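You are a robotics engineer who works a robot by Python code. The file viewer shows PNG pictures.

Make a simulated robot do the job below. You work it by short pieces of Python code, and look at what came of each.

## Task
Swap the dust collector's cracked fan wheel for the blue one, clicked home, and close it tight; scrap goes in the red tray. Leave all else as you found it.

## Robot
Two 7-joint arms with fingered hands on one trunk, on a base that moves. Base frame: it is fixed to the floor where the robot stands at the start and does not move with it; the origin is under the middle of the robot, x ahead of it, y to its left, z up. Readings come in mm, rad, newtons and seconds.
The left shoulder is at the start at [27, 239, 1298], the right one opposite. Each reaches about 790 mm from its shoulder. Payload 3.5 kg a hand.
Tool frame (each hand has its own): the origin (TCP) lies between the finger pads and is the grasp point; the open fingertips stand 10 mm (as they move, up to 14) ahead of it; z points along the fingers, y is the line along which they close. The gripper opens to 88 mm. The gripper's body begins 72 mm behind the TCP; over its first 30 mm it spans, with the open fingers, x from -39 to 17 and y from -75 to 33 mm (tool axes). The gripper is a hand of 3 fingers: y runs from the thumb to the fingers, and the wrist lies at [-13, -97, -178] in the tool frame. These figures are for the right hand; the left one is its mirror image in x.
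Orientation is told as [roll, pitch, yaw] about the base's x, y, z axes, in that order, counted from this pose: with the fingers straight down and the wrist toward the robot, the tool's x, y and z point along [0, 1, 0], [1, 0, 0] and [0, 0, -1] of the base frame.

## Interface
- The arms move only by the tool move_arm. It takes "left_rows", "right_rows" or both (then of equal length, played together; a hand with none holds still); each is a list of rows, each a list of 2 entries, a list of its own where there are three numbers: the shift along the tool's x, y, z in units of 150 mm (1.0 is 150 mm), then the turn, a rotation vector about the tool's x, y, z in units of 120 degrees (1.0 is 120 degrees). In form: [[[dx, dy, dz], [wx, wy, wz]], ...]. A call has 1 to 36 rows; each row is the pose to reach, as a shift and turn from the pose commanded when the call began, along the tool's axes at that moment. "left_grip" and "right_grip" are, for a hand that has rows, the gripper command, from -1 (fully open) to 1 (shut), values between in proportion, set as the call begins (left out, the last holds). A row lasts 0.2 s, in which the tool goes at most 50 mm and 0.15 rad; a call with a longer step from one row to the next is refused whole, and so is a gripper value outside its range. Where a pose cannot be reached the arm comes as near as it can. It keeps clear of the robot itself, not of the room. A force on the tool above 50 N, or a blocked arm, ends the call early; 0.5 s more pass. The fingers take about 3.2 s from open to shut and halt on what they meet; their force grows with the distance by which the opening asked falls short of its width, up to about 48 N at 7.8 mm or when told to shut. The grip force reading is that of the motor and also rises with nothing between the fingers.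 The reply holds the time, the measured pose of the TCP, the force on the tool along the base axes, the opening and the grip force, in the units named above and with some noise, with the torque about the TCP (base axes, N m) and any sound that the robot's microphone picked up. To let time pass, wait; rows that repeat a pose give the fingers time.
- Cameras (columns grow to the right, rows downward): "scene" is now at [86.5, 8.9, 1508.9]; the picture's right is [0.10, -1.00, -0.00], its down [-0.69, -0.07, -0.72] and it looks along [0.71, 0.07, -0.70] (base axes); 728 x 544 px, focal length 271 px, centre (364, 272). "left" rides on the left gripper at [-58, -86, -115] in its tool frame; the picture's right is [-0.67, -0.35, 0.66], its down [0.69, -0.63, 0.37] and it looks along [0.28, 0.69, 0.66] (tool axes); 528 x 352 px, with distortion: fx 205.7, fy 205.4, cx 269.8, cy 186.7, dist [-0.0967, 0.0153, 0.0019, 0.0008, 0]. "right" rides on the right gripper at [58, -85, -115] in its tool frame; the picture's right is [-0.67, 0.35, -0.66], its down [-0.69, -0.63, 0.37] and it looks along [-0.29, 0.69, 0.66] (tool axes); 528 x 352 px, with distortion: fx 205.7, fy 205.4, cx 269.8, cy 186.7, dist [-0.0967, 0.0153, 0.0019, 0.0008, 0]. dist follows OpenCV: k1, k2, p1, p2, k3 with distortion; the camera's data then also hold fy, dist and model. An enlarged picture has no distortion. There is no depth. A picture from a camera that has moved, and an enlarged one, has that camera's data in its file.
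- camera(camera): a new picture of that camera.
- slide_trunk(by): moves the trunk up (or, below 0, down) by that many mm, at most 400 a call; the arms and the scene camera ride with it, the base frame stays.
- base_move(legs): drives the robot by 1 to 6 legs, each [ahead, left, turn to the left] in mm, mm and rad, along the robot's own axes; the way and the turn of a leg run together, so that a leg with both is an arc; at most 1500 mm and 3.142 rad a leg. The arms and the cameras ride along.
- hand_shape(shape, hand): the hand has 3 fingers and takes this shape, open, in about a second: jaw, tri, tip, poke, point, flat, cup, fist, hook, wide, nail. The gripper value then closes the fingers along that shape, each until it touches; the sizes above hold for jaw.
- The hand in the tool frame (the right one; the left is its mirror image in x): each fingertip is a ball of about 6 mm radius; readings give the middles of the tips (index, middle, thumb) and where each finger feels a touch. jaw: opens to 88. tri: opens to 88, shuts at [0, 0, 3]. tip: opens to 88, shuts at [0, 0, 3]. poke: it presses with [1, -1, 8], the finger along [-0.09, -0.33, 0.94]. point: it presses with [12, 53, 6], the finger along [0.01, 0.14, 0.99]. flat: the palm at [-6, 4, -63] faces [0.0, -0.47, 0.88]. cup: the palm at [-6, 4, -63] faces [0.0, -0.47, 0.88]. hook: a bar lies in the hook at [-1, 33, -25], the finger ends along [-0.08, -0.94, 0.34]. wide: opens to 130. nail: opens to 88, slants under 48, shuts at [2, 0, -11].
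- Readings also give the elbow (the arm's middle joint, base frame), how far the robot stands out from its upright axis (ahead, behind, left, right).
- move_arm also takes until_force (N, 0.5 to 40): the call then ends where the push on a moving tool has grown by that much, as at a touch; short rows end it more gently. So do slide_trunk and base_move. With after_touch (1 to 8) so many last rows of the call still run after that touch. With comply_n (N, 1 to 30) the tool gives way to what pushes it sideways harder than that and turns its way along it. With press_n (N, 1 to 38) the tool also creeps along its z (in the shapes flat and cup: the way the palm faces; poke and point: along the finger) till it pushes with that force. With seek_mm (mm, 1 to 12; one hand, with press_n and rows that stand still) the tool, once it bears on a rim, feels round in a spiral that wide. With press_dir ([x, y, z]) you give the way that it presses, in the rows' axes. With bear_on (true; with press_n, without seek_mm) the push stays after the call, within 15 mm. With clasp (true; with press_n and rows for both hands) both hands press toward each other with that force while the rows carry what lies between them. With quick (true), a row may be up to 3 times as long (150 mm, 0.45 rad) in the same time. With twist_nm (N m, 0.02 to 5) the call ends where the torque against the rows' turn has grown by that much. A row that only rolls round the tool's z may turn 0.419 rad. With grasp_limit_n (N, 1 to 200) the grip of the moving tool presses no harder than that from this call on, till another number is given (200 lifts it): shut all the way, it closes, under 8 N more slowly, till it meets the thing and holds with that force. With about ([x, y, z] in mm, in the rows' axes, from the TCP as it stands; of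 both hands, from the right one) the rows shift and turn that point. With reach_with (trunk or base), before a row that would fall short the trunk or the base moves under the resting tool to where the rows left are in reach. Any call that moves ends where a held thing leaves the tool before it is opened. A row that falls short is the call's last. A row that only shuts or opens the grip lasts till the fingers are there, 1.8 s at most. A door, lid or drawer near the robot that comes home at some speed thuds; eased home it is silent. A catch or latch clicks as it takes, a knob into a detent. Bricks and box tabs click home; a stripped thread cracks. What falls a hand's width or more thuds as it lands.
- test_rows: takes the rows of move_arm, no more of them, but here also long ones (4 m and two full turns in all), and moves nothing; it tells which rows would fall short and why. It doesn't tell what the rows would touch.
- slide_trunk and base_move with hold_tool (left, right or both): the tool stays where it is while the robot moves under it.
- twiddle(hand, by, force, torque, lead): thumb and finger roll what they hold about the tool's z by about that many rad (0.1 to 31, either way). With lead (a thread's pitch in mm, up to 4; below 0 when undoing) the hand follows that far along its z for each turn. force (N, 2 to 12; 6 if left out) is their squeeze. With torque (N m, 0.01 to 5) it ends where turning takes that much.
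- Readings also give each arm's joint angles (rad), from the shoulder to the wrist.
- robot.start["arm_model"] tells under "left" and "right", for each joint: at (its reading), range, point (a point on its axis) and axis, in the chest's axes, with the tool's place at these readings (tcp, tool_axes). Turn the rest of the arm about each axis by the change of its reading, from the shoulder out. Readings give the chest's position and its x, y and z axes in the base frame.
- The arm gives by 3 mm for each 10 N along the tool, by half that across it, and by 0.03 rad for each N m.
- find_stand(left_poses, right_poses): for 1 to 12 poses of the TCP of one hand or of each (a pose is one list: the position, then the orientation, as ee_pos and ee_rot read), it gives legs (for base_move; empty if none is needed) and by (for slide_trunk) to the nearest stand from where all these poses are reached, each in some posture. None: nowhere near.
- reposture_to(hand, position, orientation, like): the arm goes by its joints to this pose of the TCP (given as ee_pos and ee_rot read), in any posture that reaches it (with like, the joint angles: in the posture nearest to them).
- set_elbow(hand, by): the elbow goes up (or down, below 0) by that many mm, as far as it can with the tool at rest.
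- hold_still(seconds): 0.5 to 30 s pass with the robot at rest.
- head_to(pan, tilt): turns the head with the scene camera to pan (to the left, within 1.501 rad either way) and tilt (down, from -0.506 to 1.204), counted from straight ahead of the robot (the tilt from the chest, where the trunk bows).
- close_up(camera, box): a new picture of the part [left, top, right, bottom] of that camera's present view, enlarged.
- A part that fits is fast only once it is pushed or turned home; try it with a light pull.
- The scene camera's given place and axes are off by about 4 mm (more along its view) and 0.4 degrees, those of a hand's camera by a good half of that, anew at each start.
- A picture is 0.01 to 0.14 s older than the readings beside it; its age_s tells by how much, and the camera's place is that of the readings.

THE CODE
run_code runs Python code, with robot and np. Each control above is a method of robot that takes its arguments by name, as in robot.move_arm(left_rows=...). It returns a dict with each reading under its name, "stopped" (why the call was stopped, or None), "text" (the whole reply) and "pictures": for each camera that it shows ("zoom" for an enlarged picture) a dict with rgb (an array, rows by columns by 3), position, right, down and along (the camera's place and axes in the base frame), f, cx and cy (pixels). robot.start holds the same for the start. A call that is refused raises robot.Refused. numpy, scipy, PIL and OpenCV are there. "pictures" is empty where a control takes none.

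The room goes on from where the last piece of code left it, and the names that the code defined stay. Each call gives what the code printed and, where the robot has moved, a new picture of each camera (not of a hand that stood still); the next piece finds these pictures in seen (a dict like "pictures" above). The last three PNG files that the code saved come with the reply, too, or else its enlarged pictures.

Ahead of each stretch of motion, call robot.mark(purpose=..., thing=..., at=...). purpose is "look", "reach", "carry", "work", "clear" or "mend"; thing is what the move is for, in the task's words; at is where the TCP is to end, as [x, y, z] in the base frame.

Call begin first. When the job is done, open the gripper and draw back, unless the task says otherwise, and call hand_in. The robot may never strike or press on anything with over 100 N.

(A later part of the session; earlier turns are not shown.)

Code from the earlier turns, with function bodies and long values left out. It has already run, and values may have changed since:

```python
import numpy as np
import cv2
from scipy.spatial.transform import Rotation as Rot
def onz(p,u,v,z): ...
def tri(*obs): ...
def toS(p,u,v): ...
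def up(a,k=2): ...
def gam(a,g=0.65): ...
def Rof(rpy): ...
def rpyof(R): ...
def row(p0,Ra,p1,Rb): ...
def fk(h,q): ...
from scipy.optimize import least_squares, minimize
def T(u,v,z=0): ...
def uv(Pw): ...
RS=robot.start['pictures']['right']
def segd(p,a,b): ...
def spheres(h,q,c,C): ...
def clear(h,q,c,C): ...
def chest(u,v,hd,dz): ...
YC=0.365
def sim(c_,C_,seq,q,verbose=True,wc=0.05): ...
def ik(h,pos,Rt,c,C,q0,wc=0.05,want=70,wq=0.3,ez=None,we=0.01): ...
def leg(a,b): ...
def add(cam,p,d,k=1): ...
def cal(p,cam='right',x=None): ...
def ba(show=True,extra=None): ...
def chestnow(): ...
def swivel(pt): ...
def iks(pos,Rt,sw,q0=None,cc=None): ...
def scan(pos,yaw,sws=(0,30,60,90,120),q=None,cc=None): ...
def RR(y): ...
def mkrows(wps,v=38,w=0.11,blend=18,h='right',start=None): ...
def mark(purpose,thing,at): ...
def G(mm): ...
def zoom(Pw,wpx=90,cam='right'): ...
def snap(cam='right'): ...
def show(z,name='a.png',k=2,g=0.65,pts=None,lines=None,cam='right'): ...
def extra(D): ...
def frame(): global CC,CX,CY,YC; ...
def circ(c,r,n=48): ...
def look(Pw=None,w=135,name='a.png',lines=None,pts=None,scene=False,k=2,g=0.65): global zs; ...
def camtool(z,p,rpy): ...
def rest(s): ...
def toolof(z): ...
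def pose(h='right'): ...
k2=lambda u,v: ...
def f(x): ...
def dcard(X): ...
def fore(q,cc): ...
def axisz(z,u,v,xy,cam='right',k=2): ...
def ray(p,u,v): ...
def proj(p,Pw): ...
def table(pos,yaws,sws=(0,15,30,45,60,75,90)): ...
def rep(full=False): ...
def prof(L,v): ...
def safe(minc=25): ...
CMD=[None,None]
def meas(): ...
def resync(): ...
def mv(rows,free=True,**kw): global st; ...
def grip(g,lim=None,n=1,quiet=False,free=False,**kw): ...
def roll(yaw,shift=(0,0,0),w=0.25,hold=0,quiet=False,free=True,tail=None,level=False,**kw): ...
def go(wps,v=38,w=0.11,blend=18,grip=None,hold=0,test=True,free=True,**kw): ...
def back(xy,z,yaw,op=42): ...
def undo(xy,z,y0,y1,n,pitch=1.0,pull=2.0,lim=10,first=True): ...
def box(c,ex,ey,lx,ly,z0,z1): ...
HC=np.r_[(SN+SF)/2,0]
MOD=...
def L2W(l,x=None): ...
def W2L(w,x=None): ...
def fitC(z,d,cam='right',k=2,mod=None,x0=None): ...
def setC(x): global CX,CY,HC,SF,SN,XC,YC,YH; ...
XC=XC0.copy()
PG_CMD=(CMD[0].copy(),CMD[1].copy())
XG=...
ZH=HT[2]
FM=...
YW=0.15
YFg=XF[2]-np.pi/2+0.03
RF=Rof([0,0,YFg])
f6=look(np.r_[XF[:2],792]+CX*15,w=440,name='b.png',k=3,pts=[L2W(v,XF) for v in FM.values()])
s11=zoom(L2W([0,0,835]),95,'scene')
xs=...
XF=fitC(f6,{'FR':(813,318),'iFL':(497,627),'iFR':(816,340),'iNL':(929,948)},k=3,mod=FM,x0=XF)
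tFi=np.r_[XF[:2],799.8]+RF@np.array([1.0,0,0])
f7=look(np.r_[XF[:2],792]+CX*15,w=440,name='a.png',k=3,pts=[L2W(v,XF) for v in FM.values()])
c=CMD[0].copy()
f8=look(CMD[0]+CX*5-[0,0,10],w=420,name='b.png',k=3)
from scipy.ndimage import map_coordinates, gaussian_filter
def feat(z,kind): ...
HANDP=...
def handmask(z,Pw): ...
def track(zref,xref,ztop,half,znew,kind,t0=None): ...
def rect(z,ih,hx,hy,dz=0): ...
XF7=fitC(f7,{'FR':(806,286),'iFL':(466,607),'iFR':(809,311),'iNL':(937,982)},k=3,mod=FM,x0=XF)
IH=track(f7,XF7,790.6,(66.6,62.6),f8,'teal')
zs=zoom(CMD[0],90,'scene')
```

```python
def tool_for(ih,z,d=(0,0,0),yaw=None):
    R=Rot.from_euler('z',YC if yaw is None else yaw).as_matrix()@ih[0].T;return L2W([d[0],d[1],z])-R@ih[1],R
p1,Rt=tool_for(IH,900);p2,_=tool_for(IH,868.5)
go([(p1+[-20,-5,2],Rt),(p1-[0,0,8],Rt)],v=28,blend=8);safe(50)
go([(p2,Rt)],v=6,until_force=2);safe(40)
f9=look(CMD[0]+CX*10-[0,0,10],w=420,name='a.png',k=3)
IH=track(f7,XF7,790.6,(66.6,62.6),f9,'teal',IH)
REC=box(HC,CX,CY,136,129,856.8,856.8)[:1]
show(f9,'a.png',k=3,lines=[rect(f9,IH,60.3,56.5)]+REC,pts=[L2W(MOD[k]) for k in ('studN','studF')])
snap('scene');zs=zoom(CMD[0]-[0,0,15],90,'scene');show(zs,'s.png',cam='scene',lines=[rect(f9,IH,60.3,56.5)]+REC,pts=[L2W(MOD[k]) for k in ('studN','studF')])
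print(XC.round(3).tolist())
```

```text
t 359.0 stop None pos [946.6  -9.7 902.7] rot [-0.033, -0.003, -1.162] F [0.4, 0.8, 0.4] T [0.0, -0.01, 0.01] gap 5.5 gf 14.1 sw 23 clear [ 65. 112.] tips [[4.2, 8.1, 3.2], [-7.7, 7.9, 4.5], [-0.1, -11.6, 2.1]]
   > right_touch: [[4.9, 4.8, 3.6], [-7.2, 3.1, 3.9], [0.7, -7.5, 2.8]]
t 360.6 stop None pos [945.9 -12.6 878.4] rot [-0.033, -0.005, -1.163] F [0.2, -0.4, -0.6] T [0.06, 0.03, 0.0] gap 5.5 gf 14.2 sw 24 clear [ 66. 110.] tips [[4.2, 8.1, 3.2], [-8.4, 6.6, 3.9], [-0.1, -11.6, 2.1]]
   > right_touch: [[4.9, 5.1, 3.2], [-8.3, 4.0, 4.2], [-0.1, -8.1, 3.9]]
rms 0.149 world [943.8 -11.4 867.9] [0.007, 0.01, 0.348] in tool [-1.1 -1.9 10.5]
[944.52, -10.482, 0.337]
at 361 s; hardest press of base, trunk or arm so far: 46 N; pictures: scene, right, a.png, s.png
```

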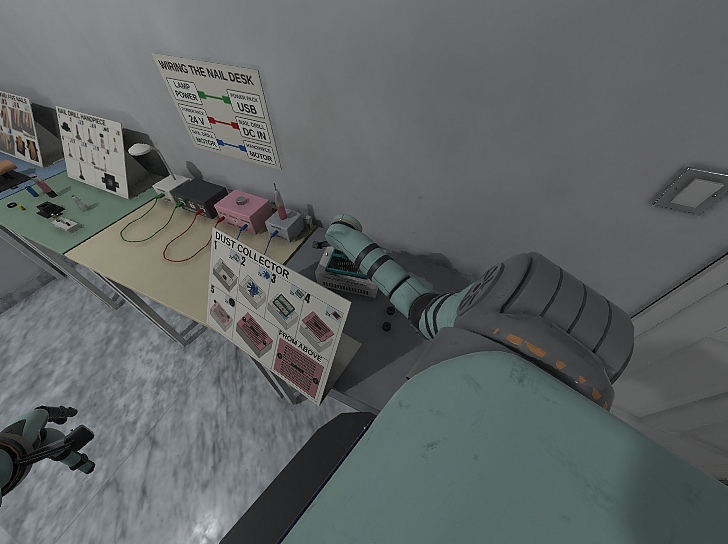

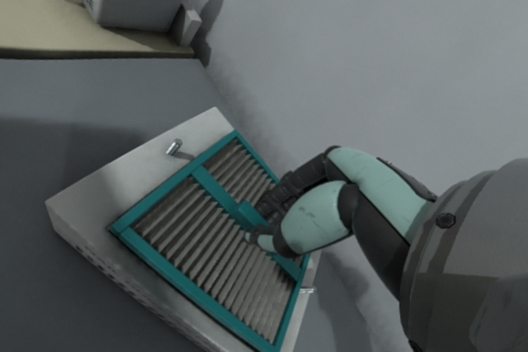

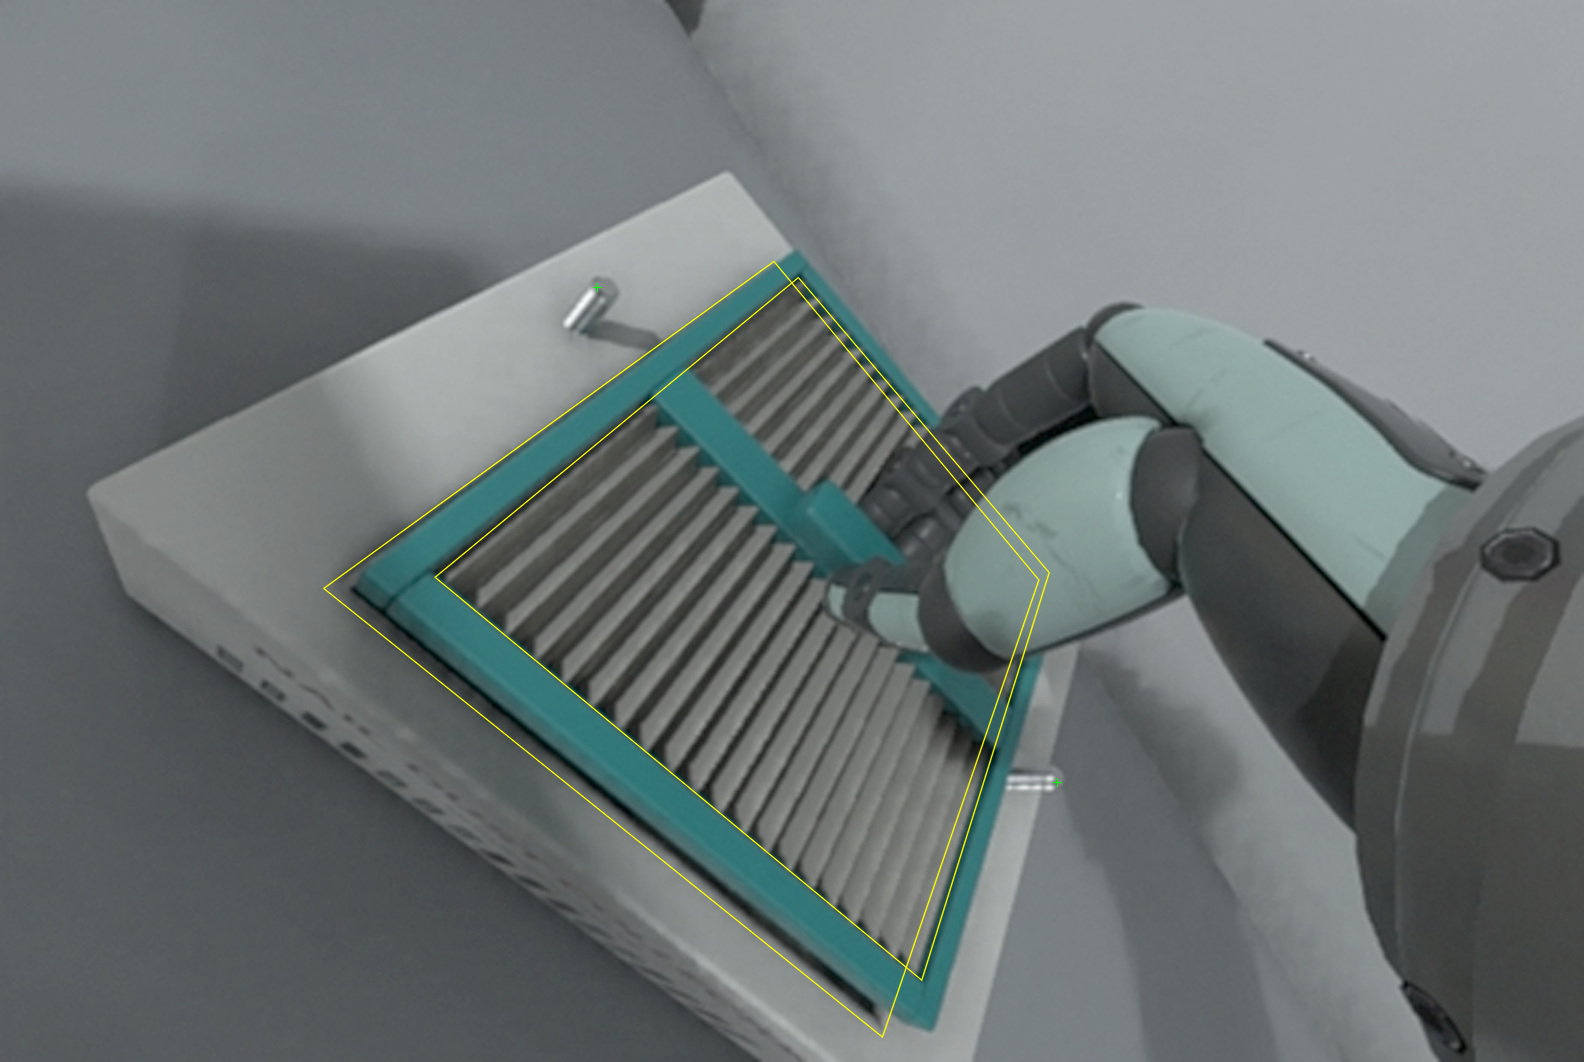

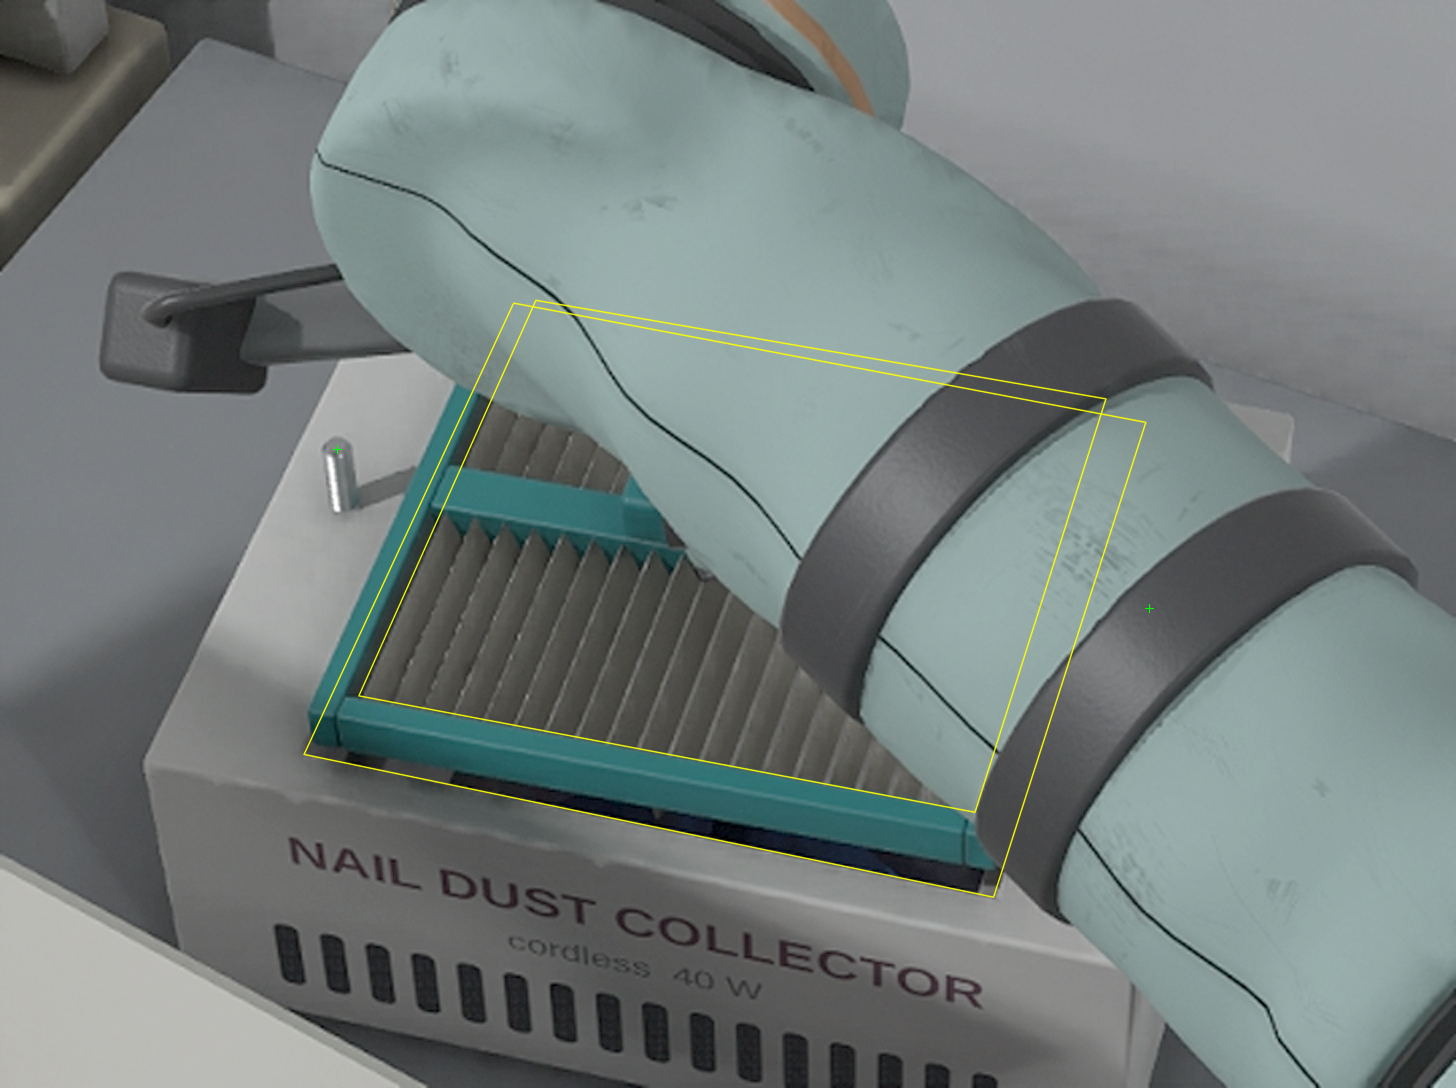

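```python
zc_=cal(zs,'scene')
a,b=[W2L(onz(zc_,*k2(*u),867.9)) for u in [(345,697),(967,815)]];print(a,b,(a+b)/2,np.arctan2(*(a-b)[1::-1]))
xh=fitC(f9,{'hFR':(729,169),'hFL':(87,492),'studF':(603,286),'studN':(1053,778)},k=3)
p,R=toolof(f9);ch=W2L(p+R@IH[1],xh);yh=Rot.from_matrix(R@IH[0]).as_euler('xyz')[2]-xh[2];print('hand view',ch,yh)
dx=(ch[0]+(a[0]+b[0])/2)/2;dy=(ch[1]-0.8+(a[1]+b[1])/2-57.2)/2;dyaw=(yh+np.arctan2(*(a-b)[1::-1]))/2;print(dx,dy,dyaw)
Rt=Rot.from_euler('z',-dyaw).as_matrix()@CMD[1];pt_=CMD[0]-CX*dx-CY*dy
go([(pt_-[0,0,1],Rt),(np.r_[pt_[:2],851],Rt)],v=2.5,blend=0.7,until_force=3,free=False)
f10=look(CMD[0]+CX*10-[0,0,10],w=420,name='a.png',k=3,scene=True)
```

```text
[ 60.9  57.7 867.9] [-60.5  55.5 867.9] [  0.2  56.6 867.9] 0.017825732363504408
right [943.9 -12.7] 0.3409 [-0.8 -1.8 -3.1 -2.1  4.2  2.6  8.1 -0.9]
hand view [  0.3   1.2 867.9] 0.006748587481415602
0.22843720462524167 -0.06795657579075254 0.012287159922460005
t 363.4 stop None pos [945.8 -13.1 851.7] rot [-0.033, -0.004, -1.173] F [-0.1, -0.6, -0.3] T [0.04, 0.0, -0.02] gap 5.5 gf 14.6 sw 27 clear [ 69. 110.] tips [[4.2, 8.1, 3.2], [-8.4, 6.6, 3.9], [-0.1, -11.6, 2.1]]
   > right_touch: [[5.9, 6.0, 2.8], [-8.2, 4.3, 3.8], [0.3, -8.3, 3.1]]
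at 363 s; hardest press of base, trunk or arm so far: 46 N; pictures: scene, right, a.png, s.png
```

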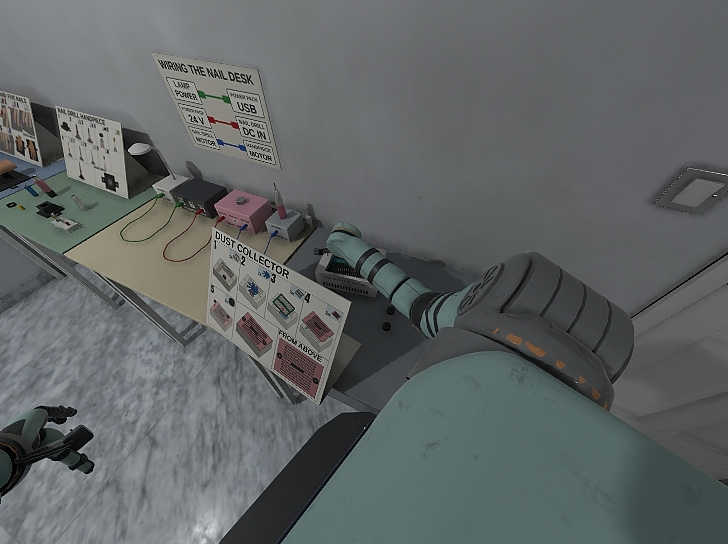

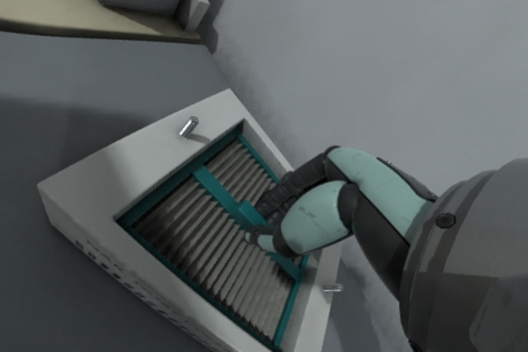

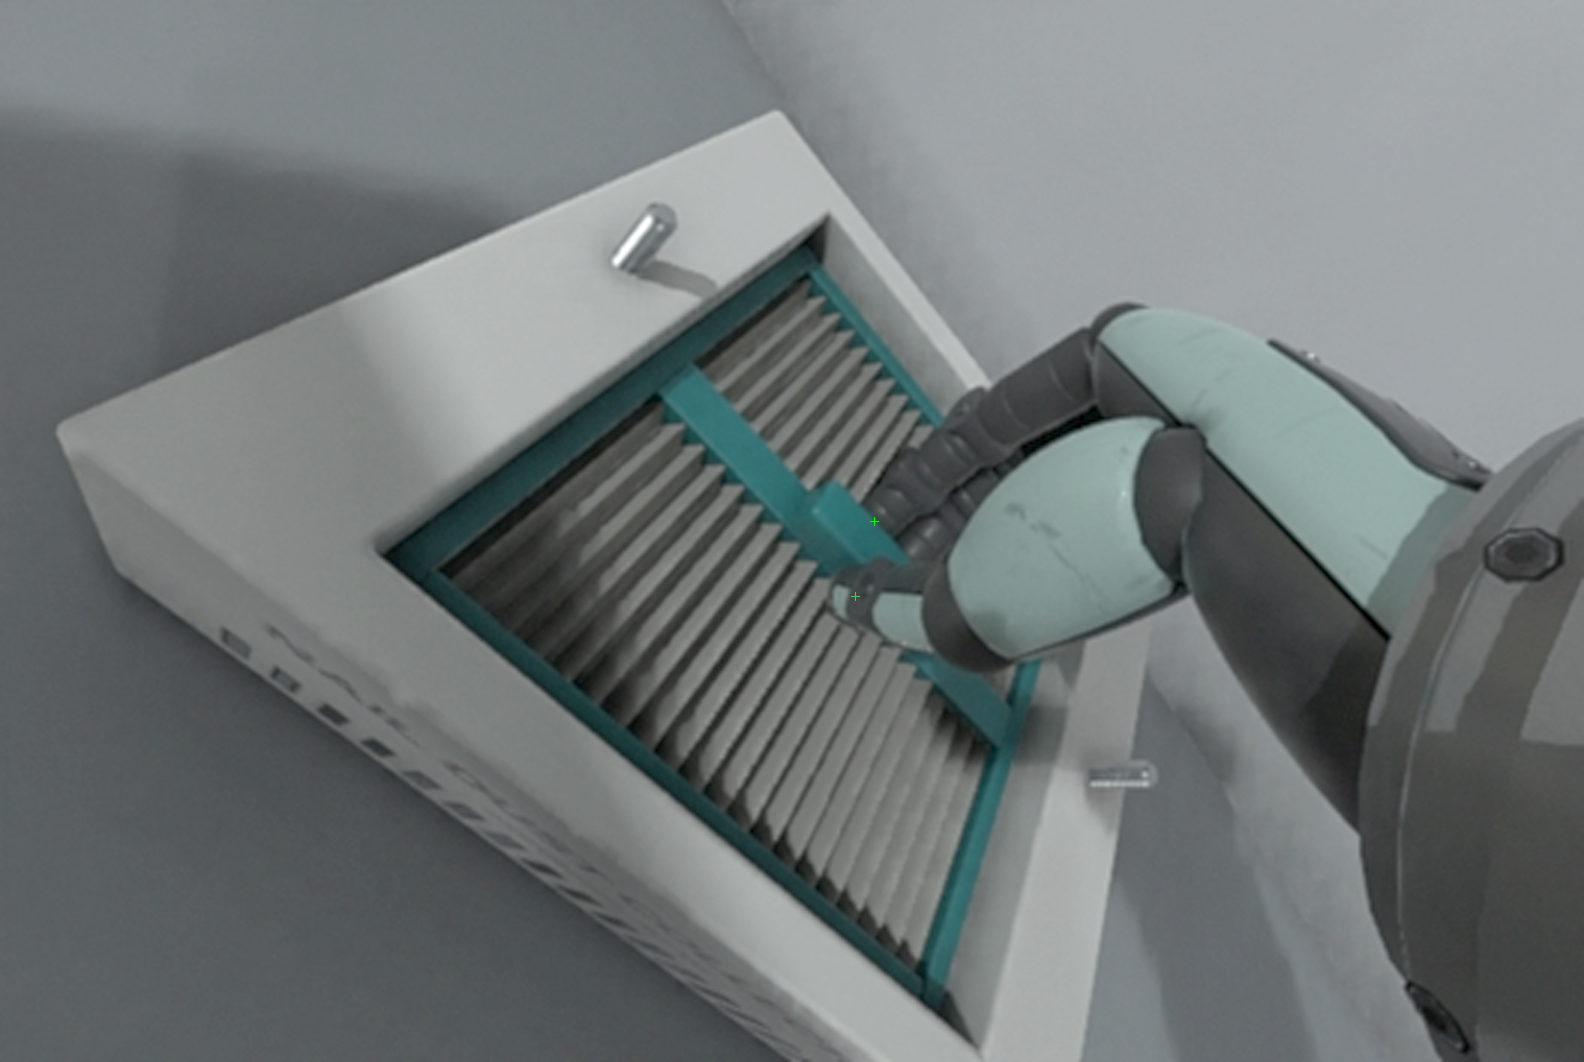

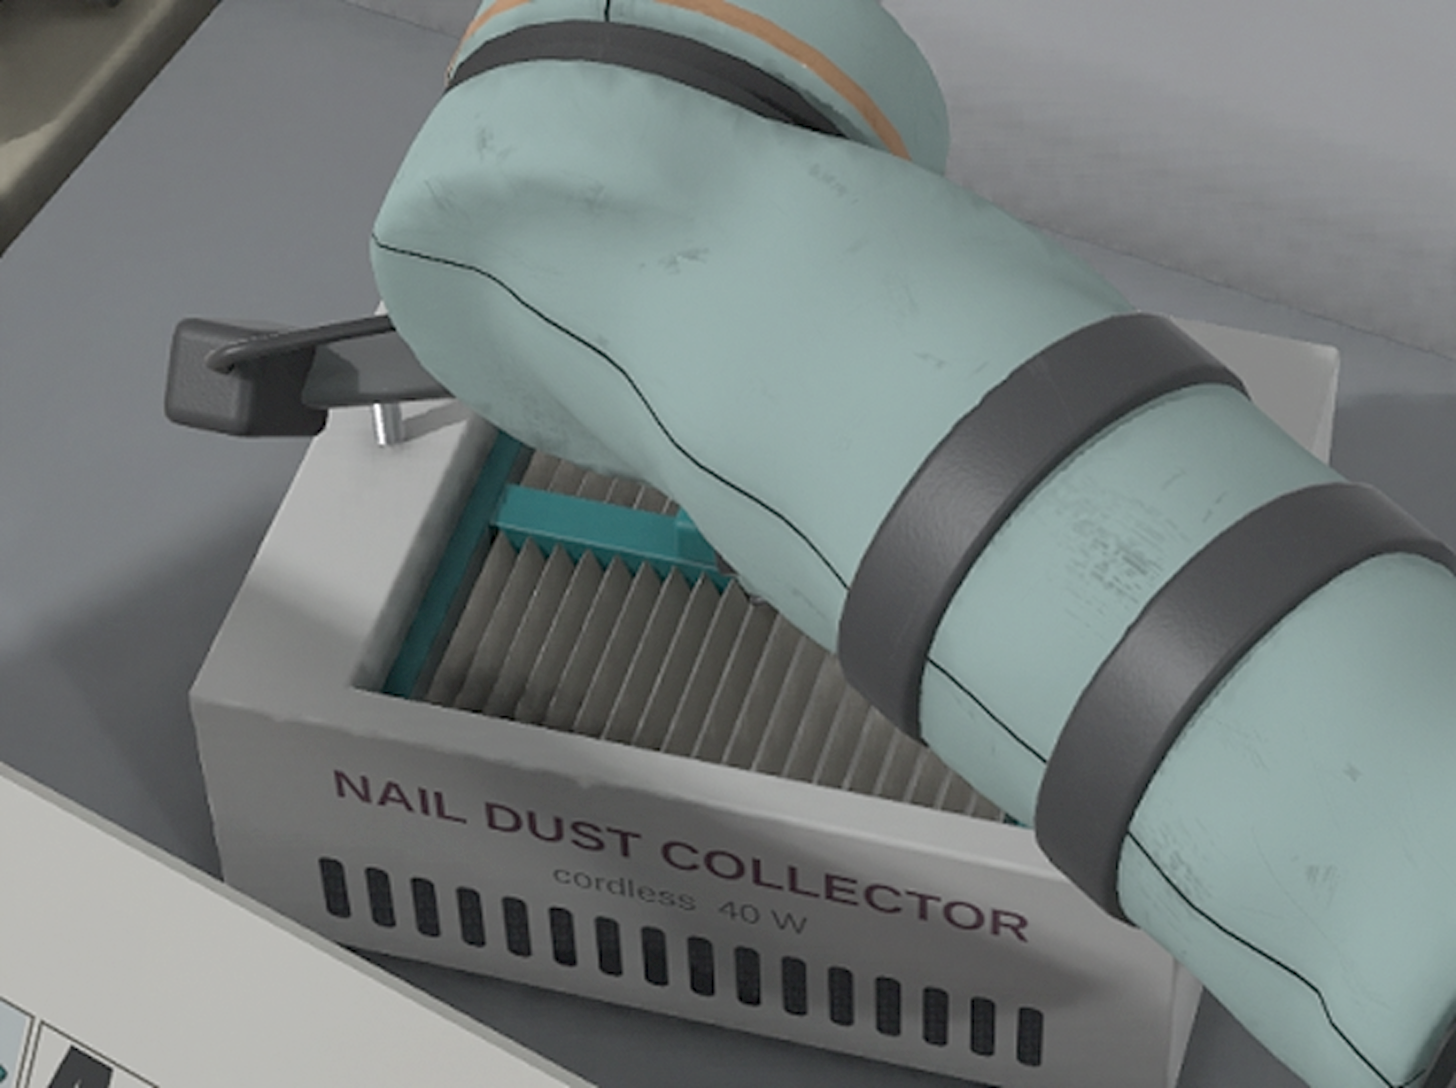

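```python
import inspect
rep(True)
```

```text
t 363.4 stop None pos [945.8 -13.1 851.7] rot [-0.033, -0.004, -1.173] F [-0.1, -0.6, -0.3] T [0.04, 0.0, -0.02] gap 5.5 gf 14.6 sw 27 clear [ 69. 110.] tips [[4.2, 8.1, 3.2], [-8.4, 6.6, 3.9], [-0.1, -11.6, 2.1]]
   q [0.3, 0.43, 0.09, 1.32, 0.29, -1.52, 1.44] elbow [ 273.2  138.8 1039.5] uv [564.7 356.3 851.7] chest z 1293.3
   > right_touch: [[5.9, 6.0, 2.8], [-8.2, 4.3, 3.8], [0.3, -8.3, 3.1]]
at 363 s; hardest press of base, trunk or arm so far: 46 N; pictures: none, as the robot has not moved
```

```python
print(CMD[0],rpyof(CMD[1]))
mark('carry','filter',CMD[0]+[0,0,-2])
go([(CMD[0]+[0,0,-2.5],None)],v=1.0,until_force=2.5,free=False)
rep(True)
z=look(L2W([0,0,845]),300,scene=True)
```

```text
[946.  -11.9 851. ] [-0.  -0.  -1.2]
t 364.8 stop stopped in row 4 (right hand): the force on the tool changed by as much as was asked; the commanded pose now lies on the row's line, as far along as the tool got pos [946.2 -11.5 850.6] rot [-0.033, -0.003, -1.17] F [0.0, -0.6, -0.2] T [-0.01, -0.01, 0.02] gap 5.6 gf 13.6 sw 27 clear [ 69. 110.] tips [[4.2, 8.1, 3.2], [-8.4, 6.6, 3.9], [-0.1, -11.6, 2.1]]
   > right_touch: [[4.4, 5.6, 2.6], [-7.7, 3.7, 3.6], [0.2, -7.4, 1.8]]
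   > stopped in row 4 (right hand): the force on the tool changed by as much as was asked; the commanded pose now lies on the row's line, as far along as the tool got
t 364.8 stop stopped in row 4 (right hand): the force on the tool changed by as much as was asked; the commanded pose now lies on the row's line, as far along as the tool got pos [946.2 -11.5 850.6] rot [-0.033, -0.003, -1.17] F [0.0, -0.6, -0.2] T [-0.01, -0.01, 0.02] gap 5.6 gf 13.6 sw 27 clear [ 69. 110.] tips [[4.2, 8.1, 3.2], [-8.4, 6.6, 3.9], [-0.1, -11.6, 2.1]]
   q [0.29, 0.43, 0.09, 1.32, 0.29, -1.52, 1.44] elbow [ 273.2  138.8 1039.5] uv [565.3 354.8 850.6] chest z 1293.3
   > right_touch: [[4.4, 5.6, 2.6], [-7.7, 3.7, 3.6], [0.2, -7.4, 1.8]]
   > stopped in row 4 (right hand): the force on the tool changed by as much as was asked; the commanded pose now lies on the row's line, as far along as the tool got
at 365 s; hardest press of base, trunk or arm so far: 46 N; pictures: scene, a.png, s.png
```

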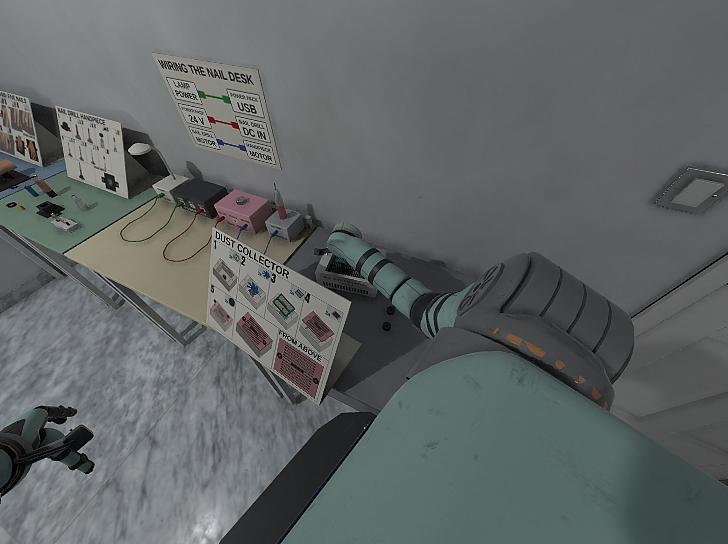

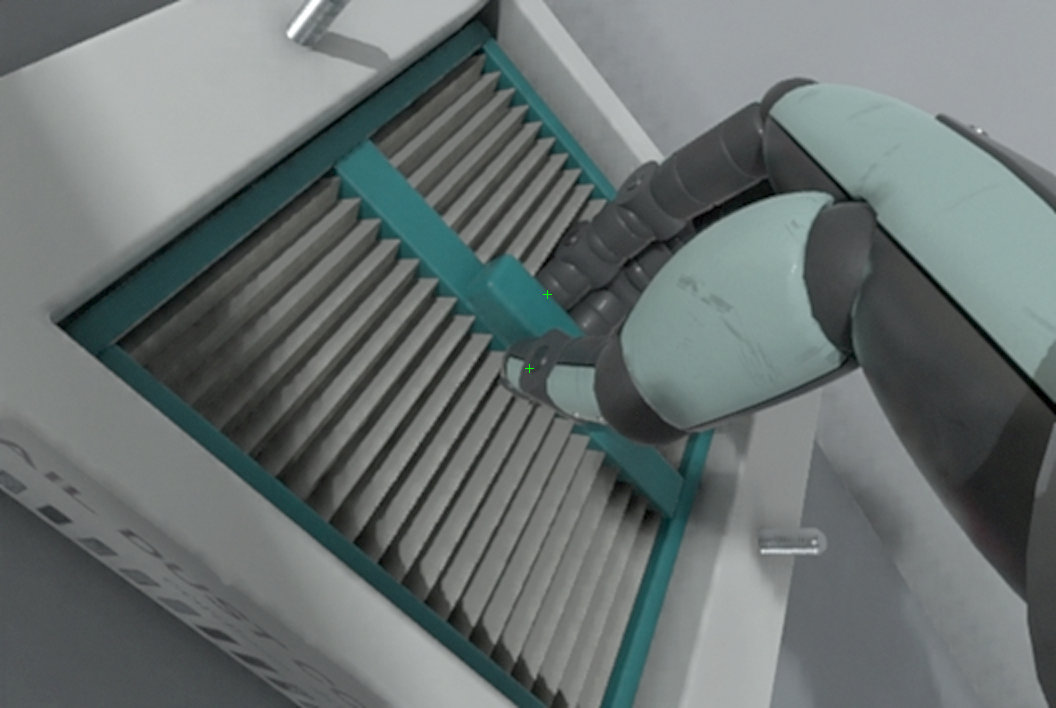

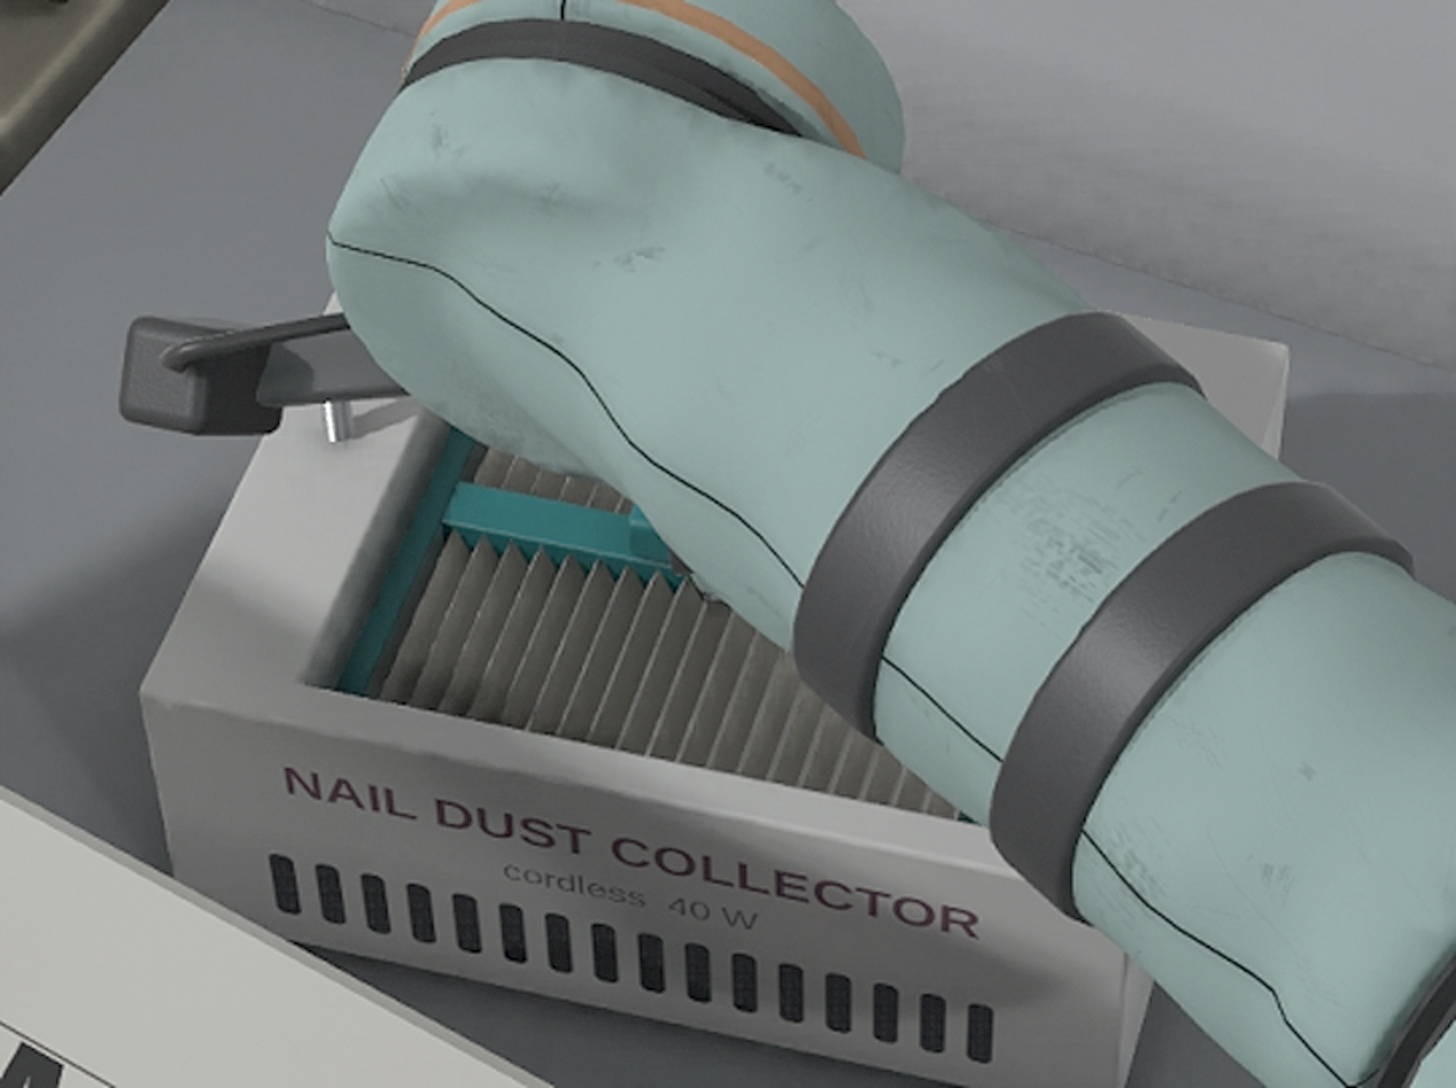

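```python
mark('clear','filter',np.r_[CMD[0][:2],905])
grip(G(30),free=False);safe()
go([(np.r_[CMD[0][:2],905],None)],v=25);safe()
z=look(L2W([0,0,845]),300,scene=True)
print(uv(PG_CMD[0]) if isinstance(PG_CMD,(list,tuple)) else PG_CMD)
```

```text
t 366.2 stop None pos [945.5 -11.9 850.3] rot [-0.033, -0.003, -1.169] F [-0.6, 0.3, 0.0] T [0.03, 0.04, 0.03] gap 31.1 gf 0.0 sw 27 clear [ 69. 110.] tips [[5.1, 20.9, 2.7], [-9.1, 21.3, 3.0], [-0.2, -23.7, 1.8]]
   > right_mean force: [-0.14, -0.06, 0.73]
   > right_touch: [[7.9, 21.5, 9.8], -, -]
t 367.5 stop None pos [946.1 -11.4 904.6] rot [-0.032, -0.005, -1.173] F [0.4, 0.2, 0.1] T [-0.01, -0.02, 0.0] gap 31.1 gf 0.0 sw 22 clear [ 67. 110.] tips [[5.1, 20.9, 2.7], [-10.2, 21.1, 3.8], [0.3, -22.0, 2.1]]
[ 87.6 350.7 793.7]
at 368 s; hardest press of base, trunk or arm so far: 46 N; pictures: scene, right, a.png, s.png
```

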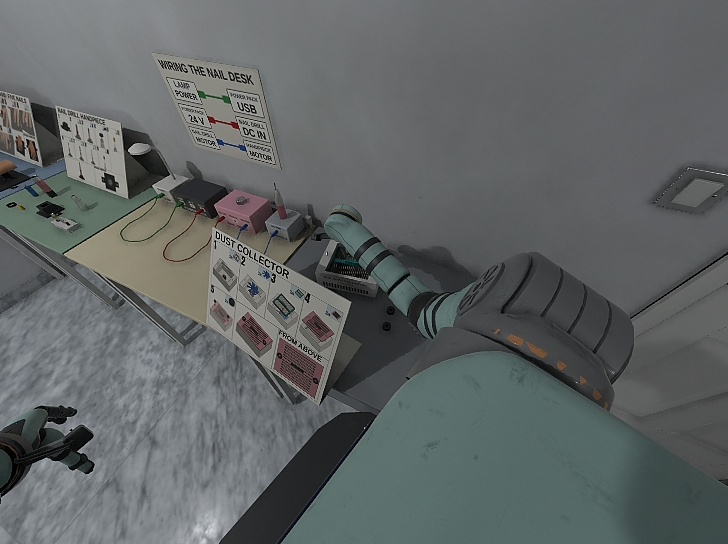

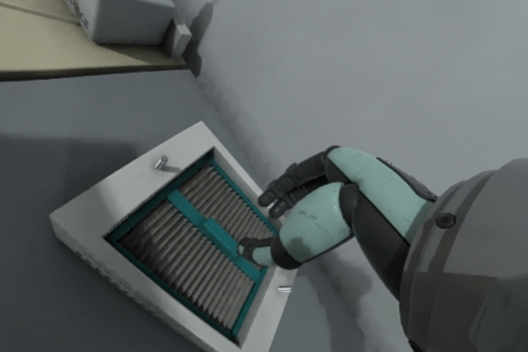

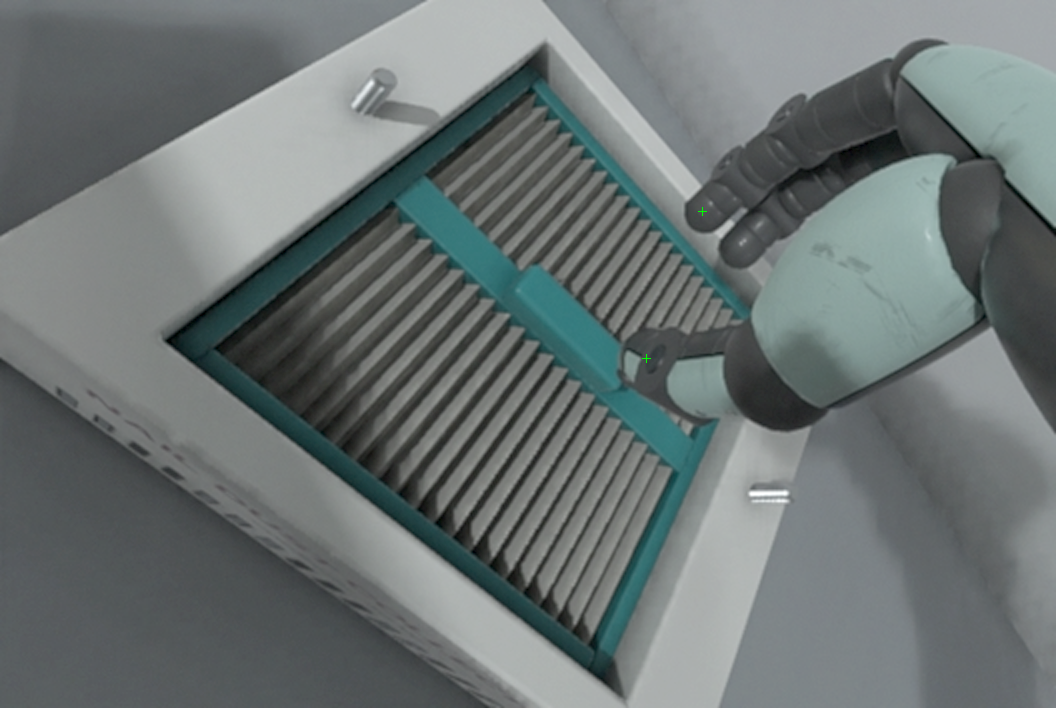

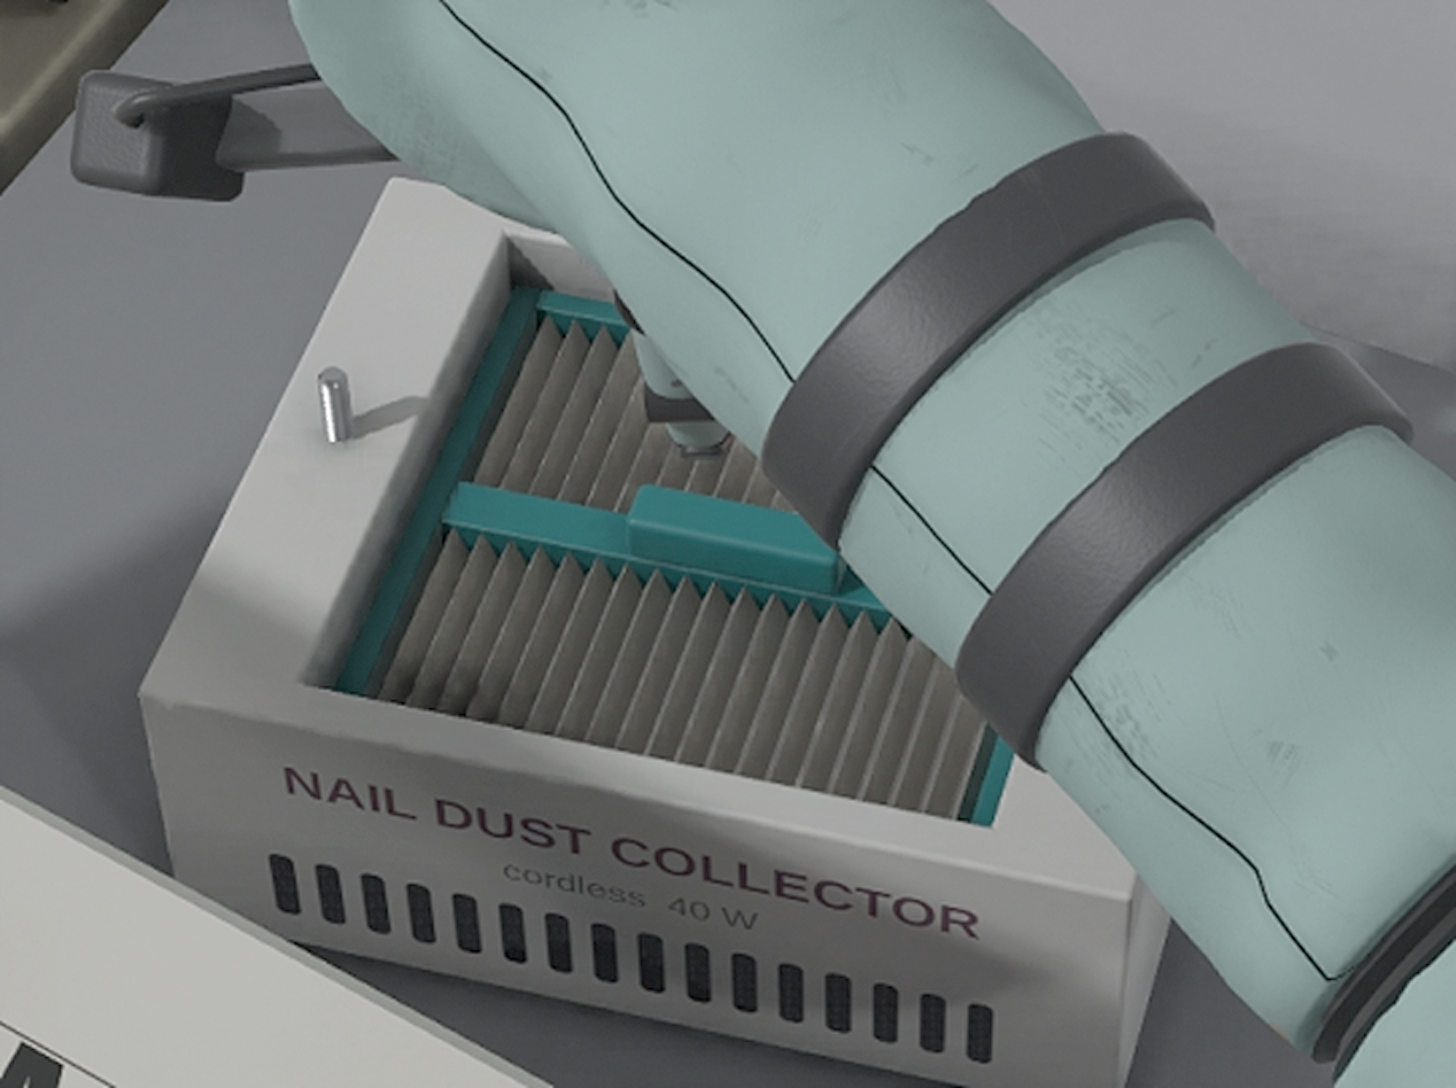

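```python
PG=np.array([XG[0],XG[1],795.]);YG=XG[2]-np.pi/2+0.07
print(PG,YG,PG_CMD[0],rpyof(PG_CMD[1]))
mark('reach','grille',PG)
go([(T(330,348,905),-0.55),(T(120,350,870),0.15),(PG+[0,0,35],YG)],v=42,w=0.12,grip=G(36));safe()
rep(True)
z=look(PG-[0,0,5],330,scene=False,pts=[PG])
```

```text
[475.  -87.2 795. ] 0.23397635450720794 [474.3 -86.4 793.7] [-0.  -0.   0.2]
t 370.9 stop None pos [475.6 -87.5 828.8] rot [-0.004, -0.008, 0.232] F [0.2, 0.8, -0.2] T [0.0, -0.03, 0.01] gap 36.3 gf 0.2 sw 87 clear [318. 112.] tips [[4.9, 23.8, 3.4], [-9.6, 24.1, 2.7], [-0.5, -24.0, 1.8]]
t 370.9 stop None pos [475.6 -87.5 828.8] rot [-0.004, -0.008, 0.232] F [0.2, 0.8, -0.2] T [0.0, -0.03, 0.01] gap 36.3 gf 0.2 sw 87 clear [318. 112.] tips [[4.9, 23.8, 3.4], [-9.6, 24.1, 2.7], [-0.5, -24.0, 1.8]]
   q [-0.77, 0.72, 0.59, 1.16, 2.27, -1.34, -1.38] elbow [ -31.5  118.9 1140.7] uv [ 88.7 352.  828.8] chest z 1292.5
at 371 s; hardest press of base, trunk or arm so far: 46 N; pictures: scene, right, a.png
```

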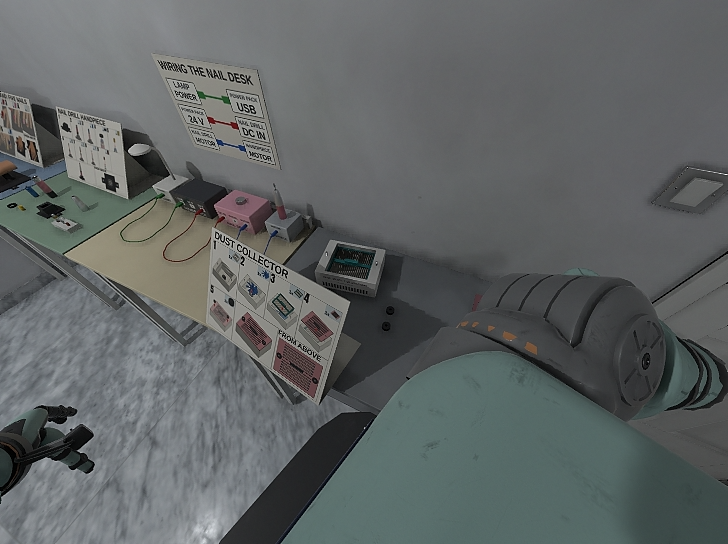

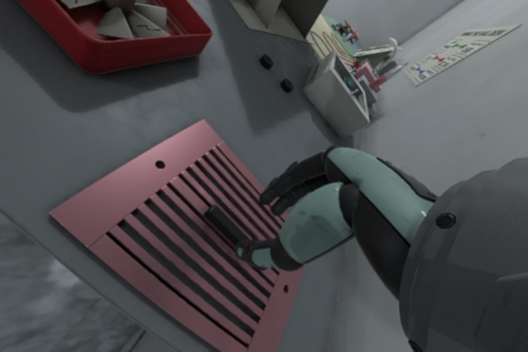

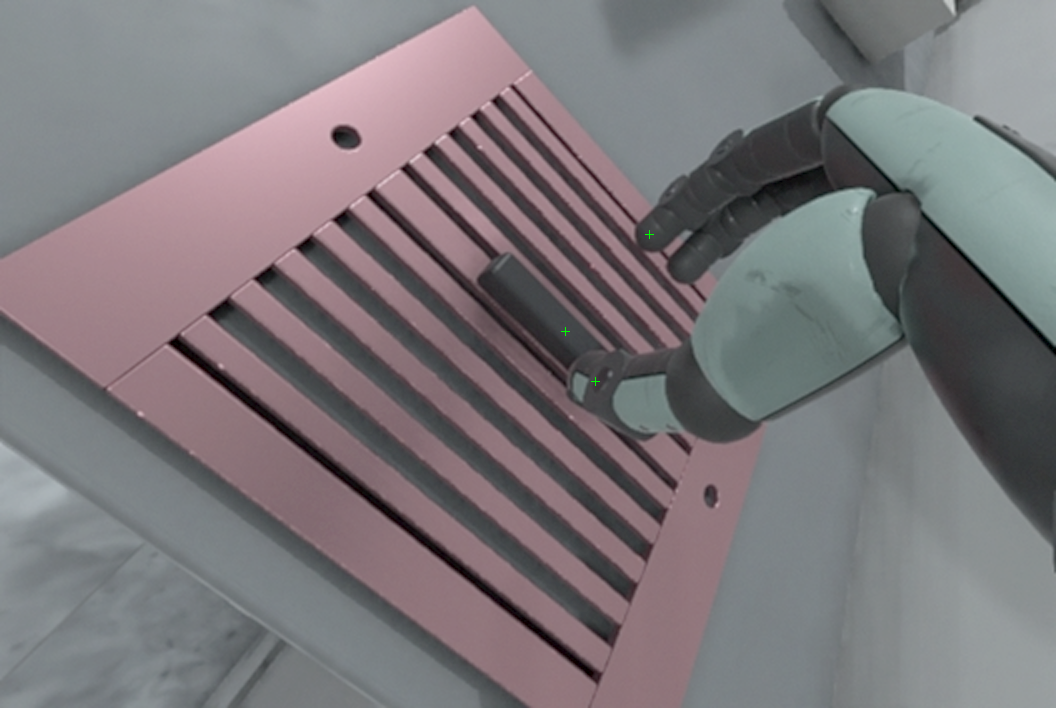

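```python
MG={'cFL':(97.6,74.1,785.6),'cFR':(97.6,-74.1,785.6),'holeF':(82.5,0,785.6),'holeN':(-82.5,0,785.6)}
x=fitC(z,{'cFR':(473,6),'holeF':(346,137),'holeN':(711,496)},mod=MG,x0=XG)
print(CMD[0],meas()[0],MOD)
snap('scene');zs=zoom(L2W([0,0,850]),90,'scene')
show(zs,'s.png',cam='scene',pts=[L2W(MOD[n]) for n in MOD if n[0]=='h' or n[0]=='s'])
zs_open=zs
```

```text
right [475.3 -87.1] 1.7316 [ 0.3 -1.4 -0.2  0.1  0.9  0.7]
[475.1 -87.3 829.4] [475.2 -87.4 828.6] {'cFL': (97.6, 74.1, 859.8), 'cFR': (97.6, -74.1, 859.8), 'cNL': (-97.6, 74.1, 859.8), 'cNR': (-97.6, -74.1, 859.8), 'studF': (82.5, 0, 872.6), 'studN': (-82.5, 0, 872.6), 'hFL': (97.6, 74.1, 856.8), 'hFR': (97.6, -74.1, 856.8), 'hNL': (-97.6, 74.1, 856.8), 'hNR': (-97.6, -74.1, 856.8)}
at 371 s; hardest press of base, trunk or arm so far: 46 N; pictures: s.png
```

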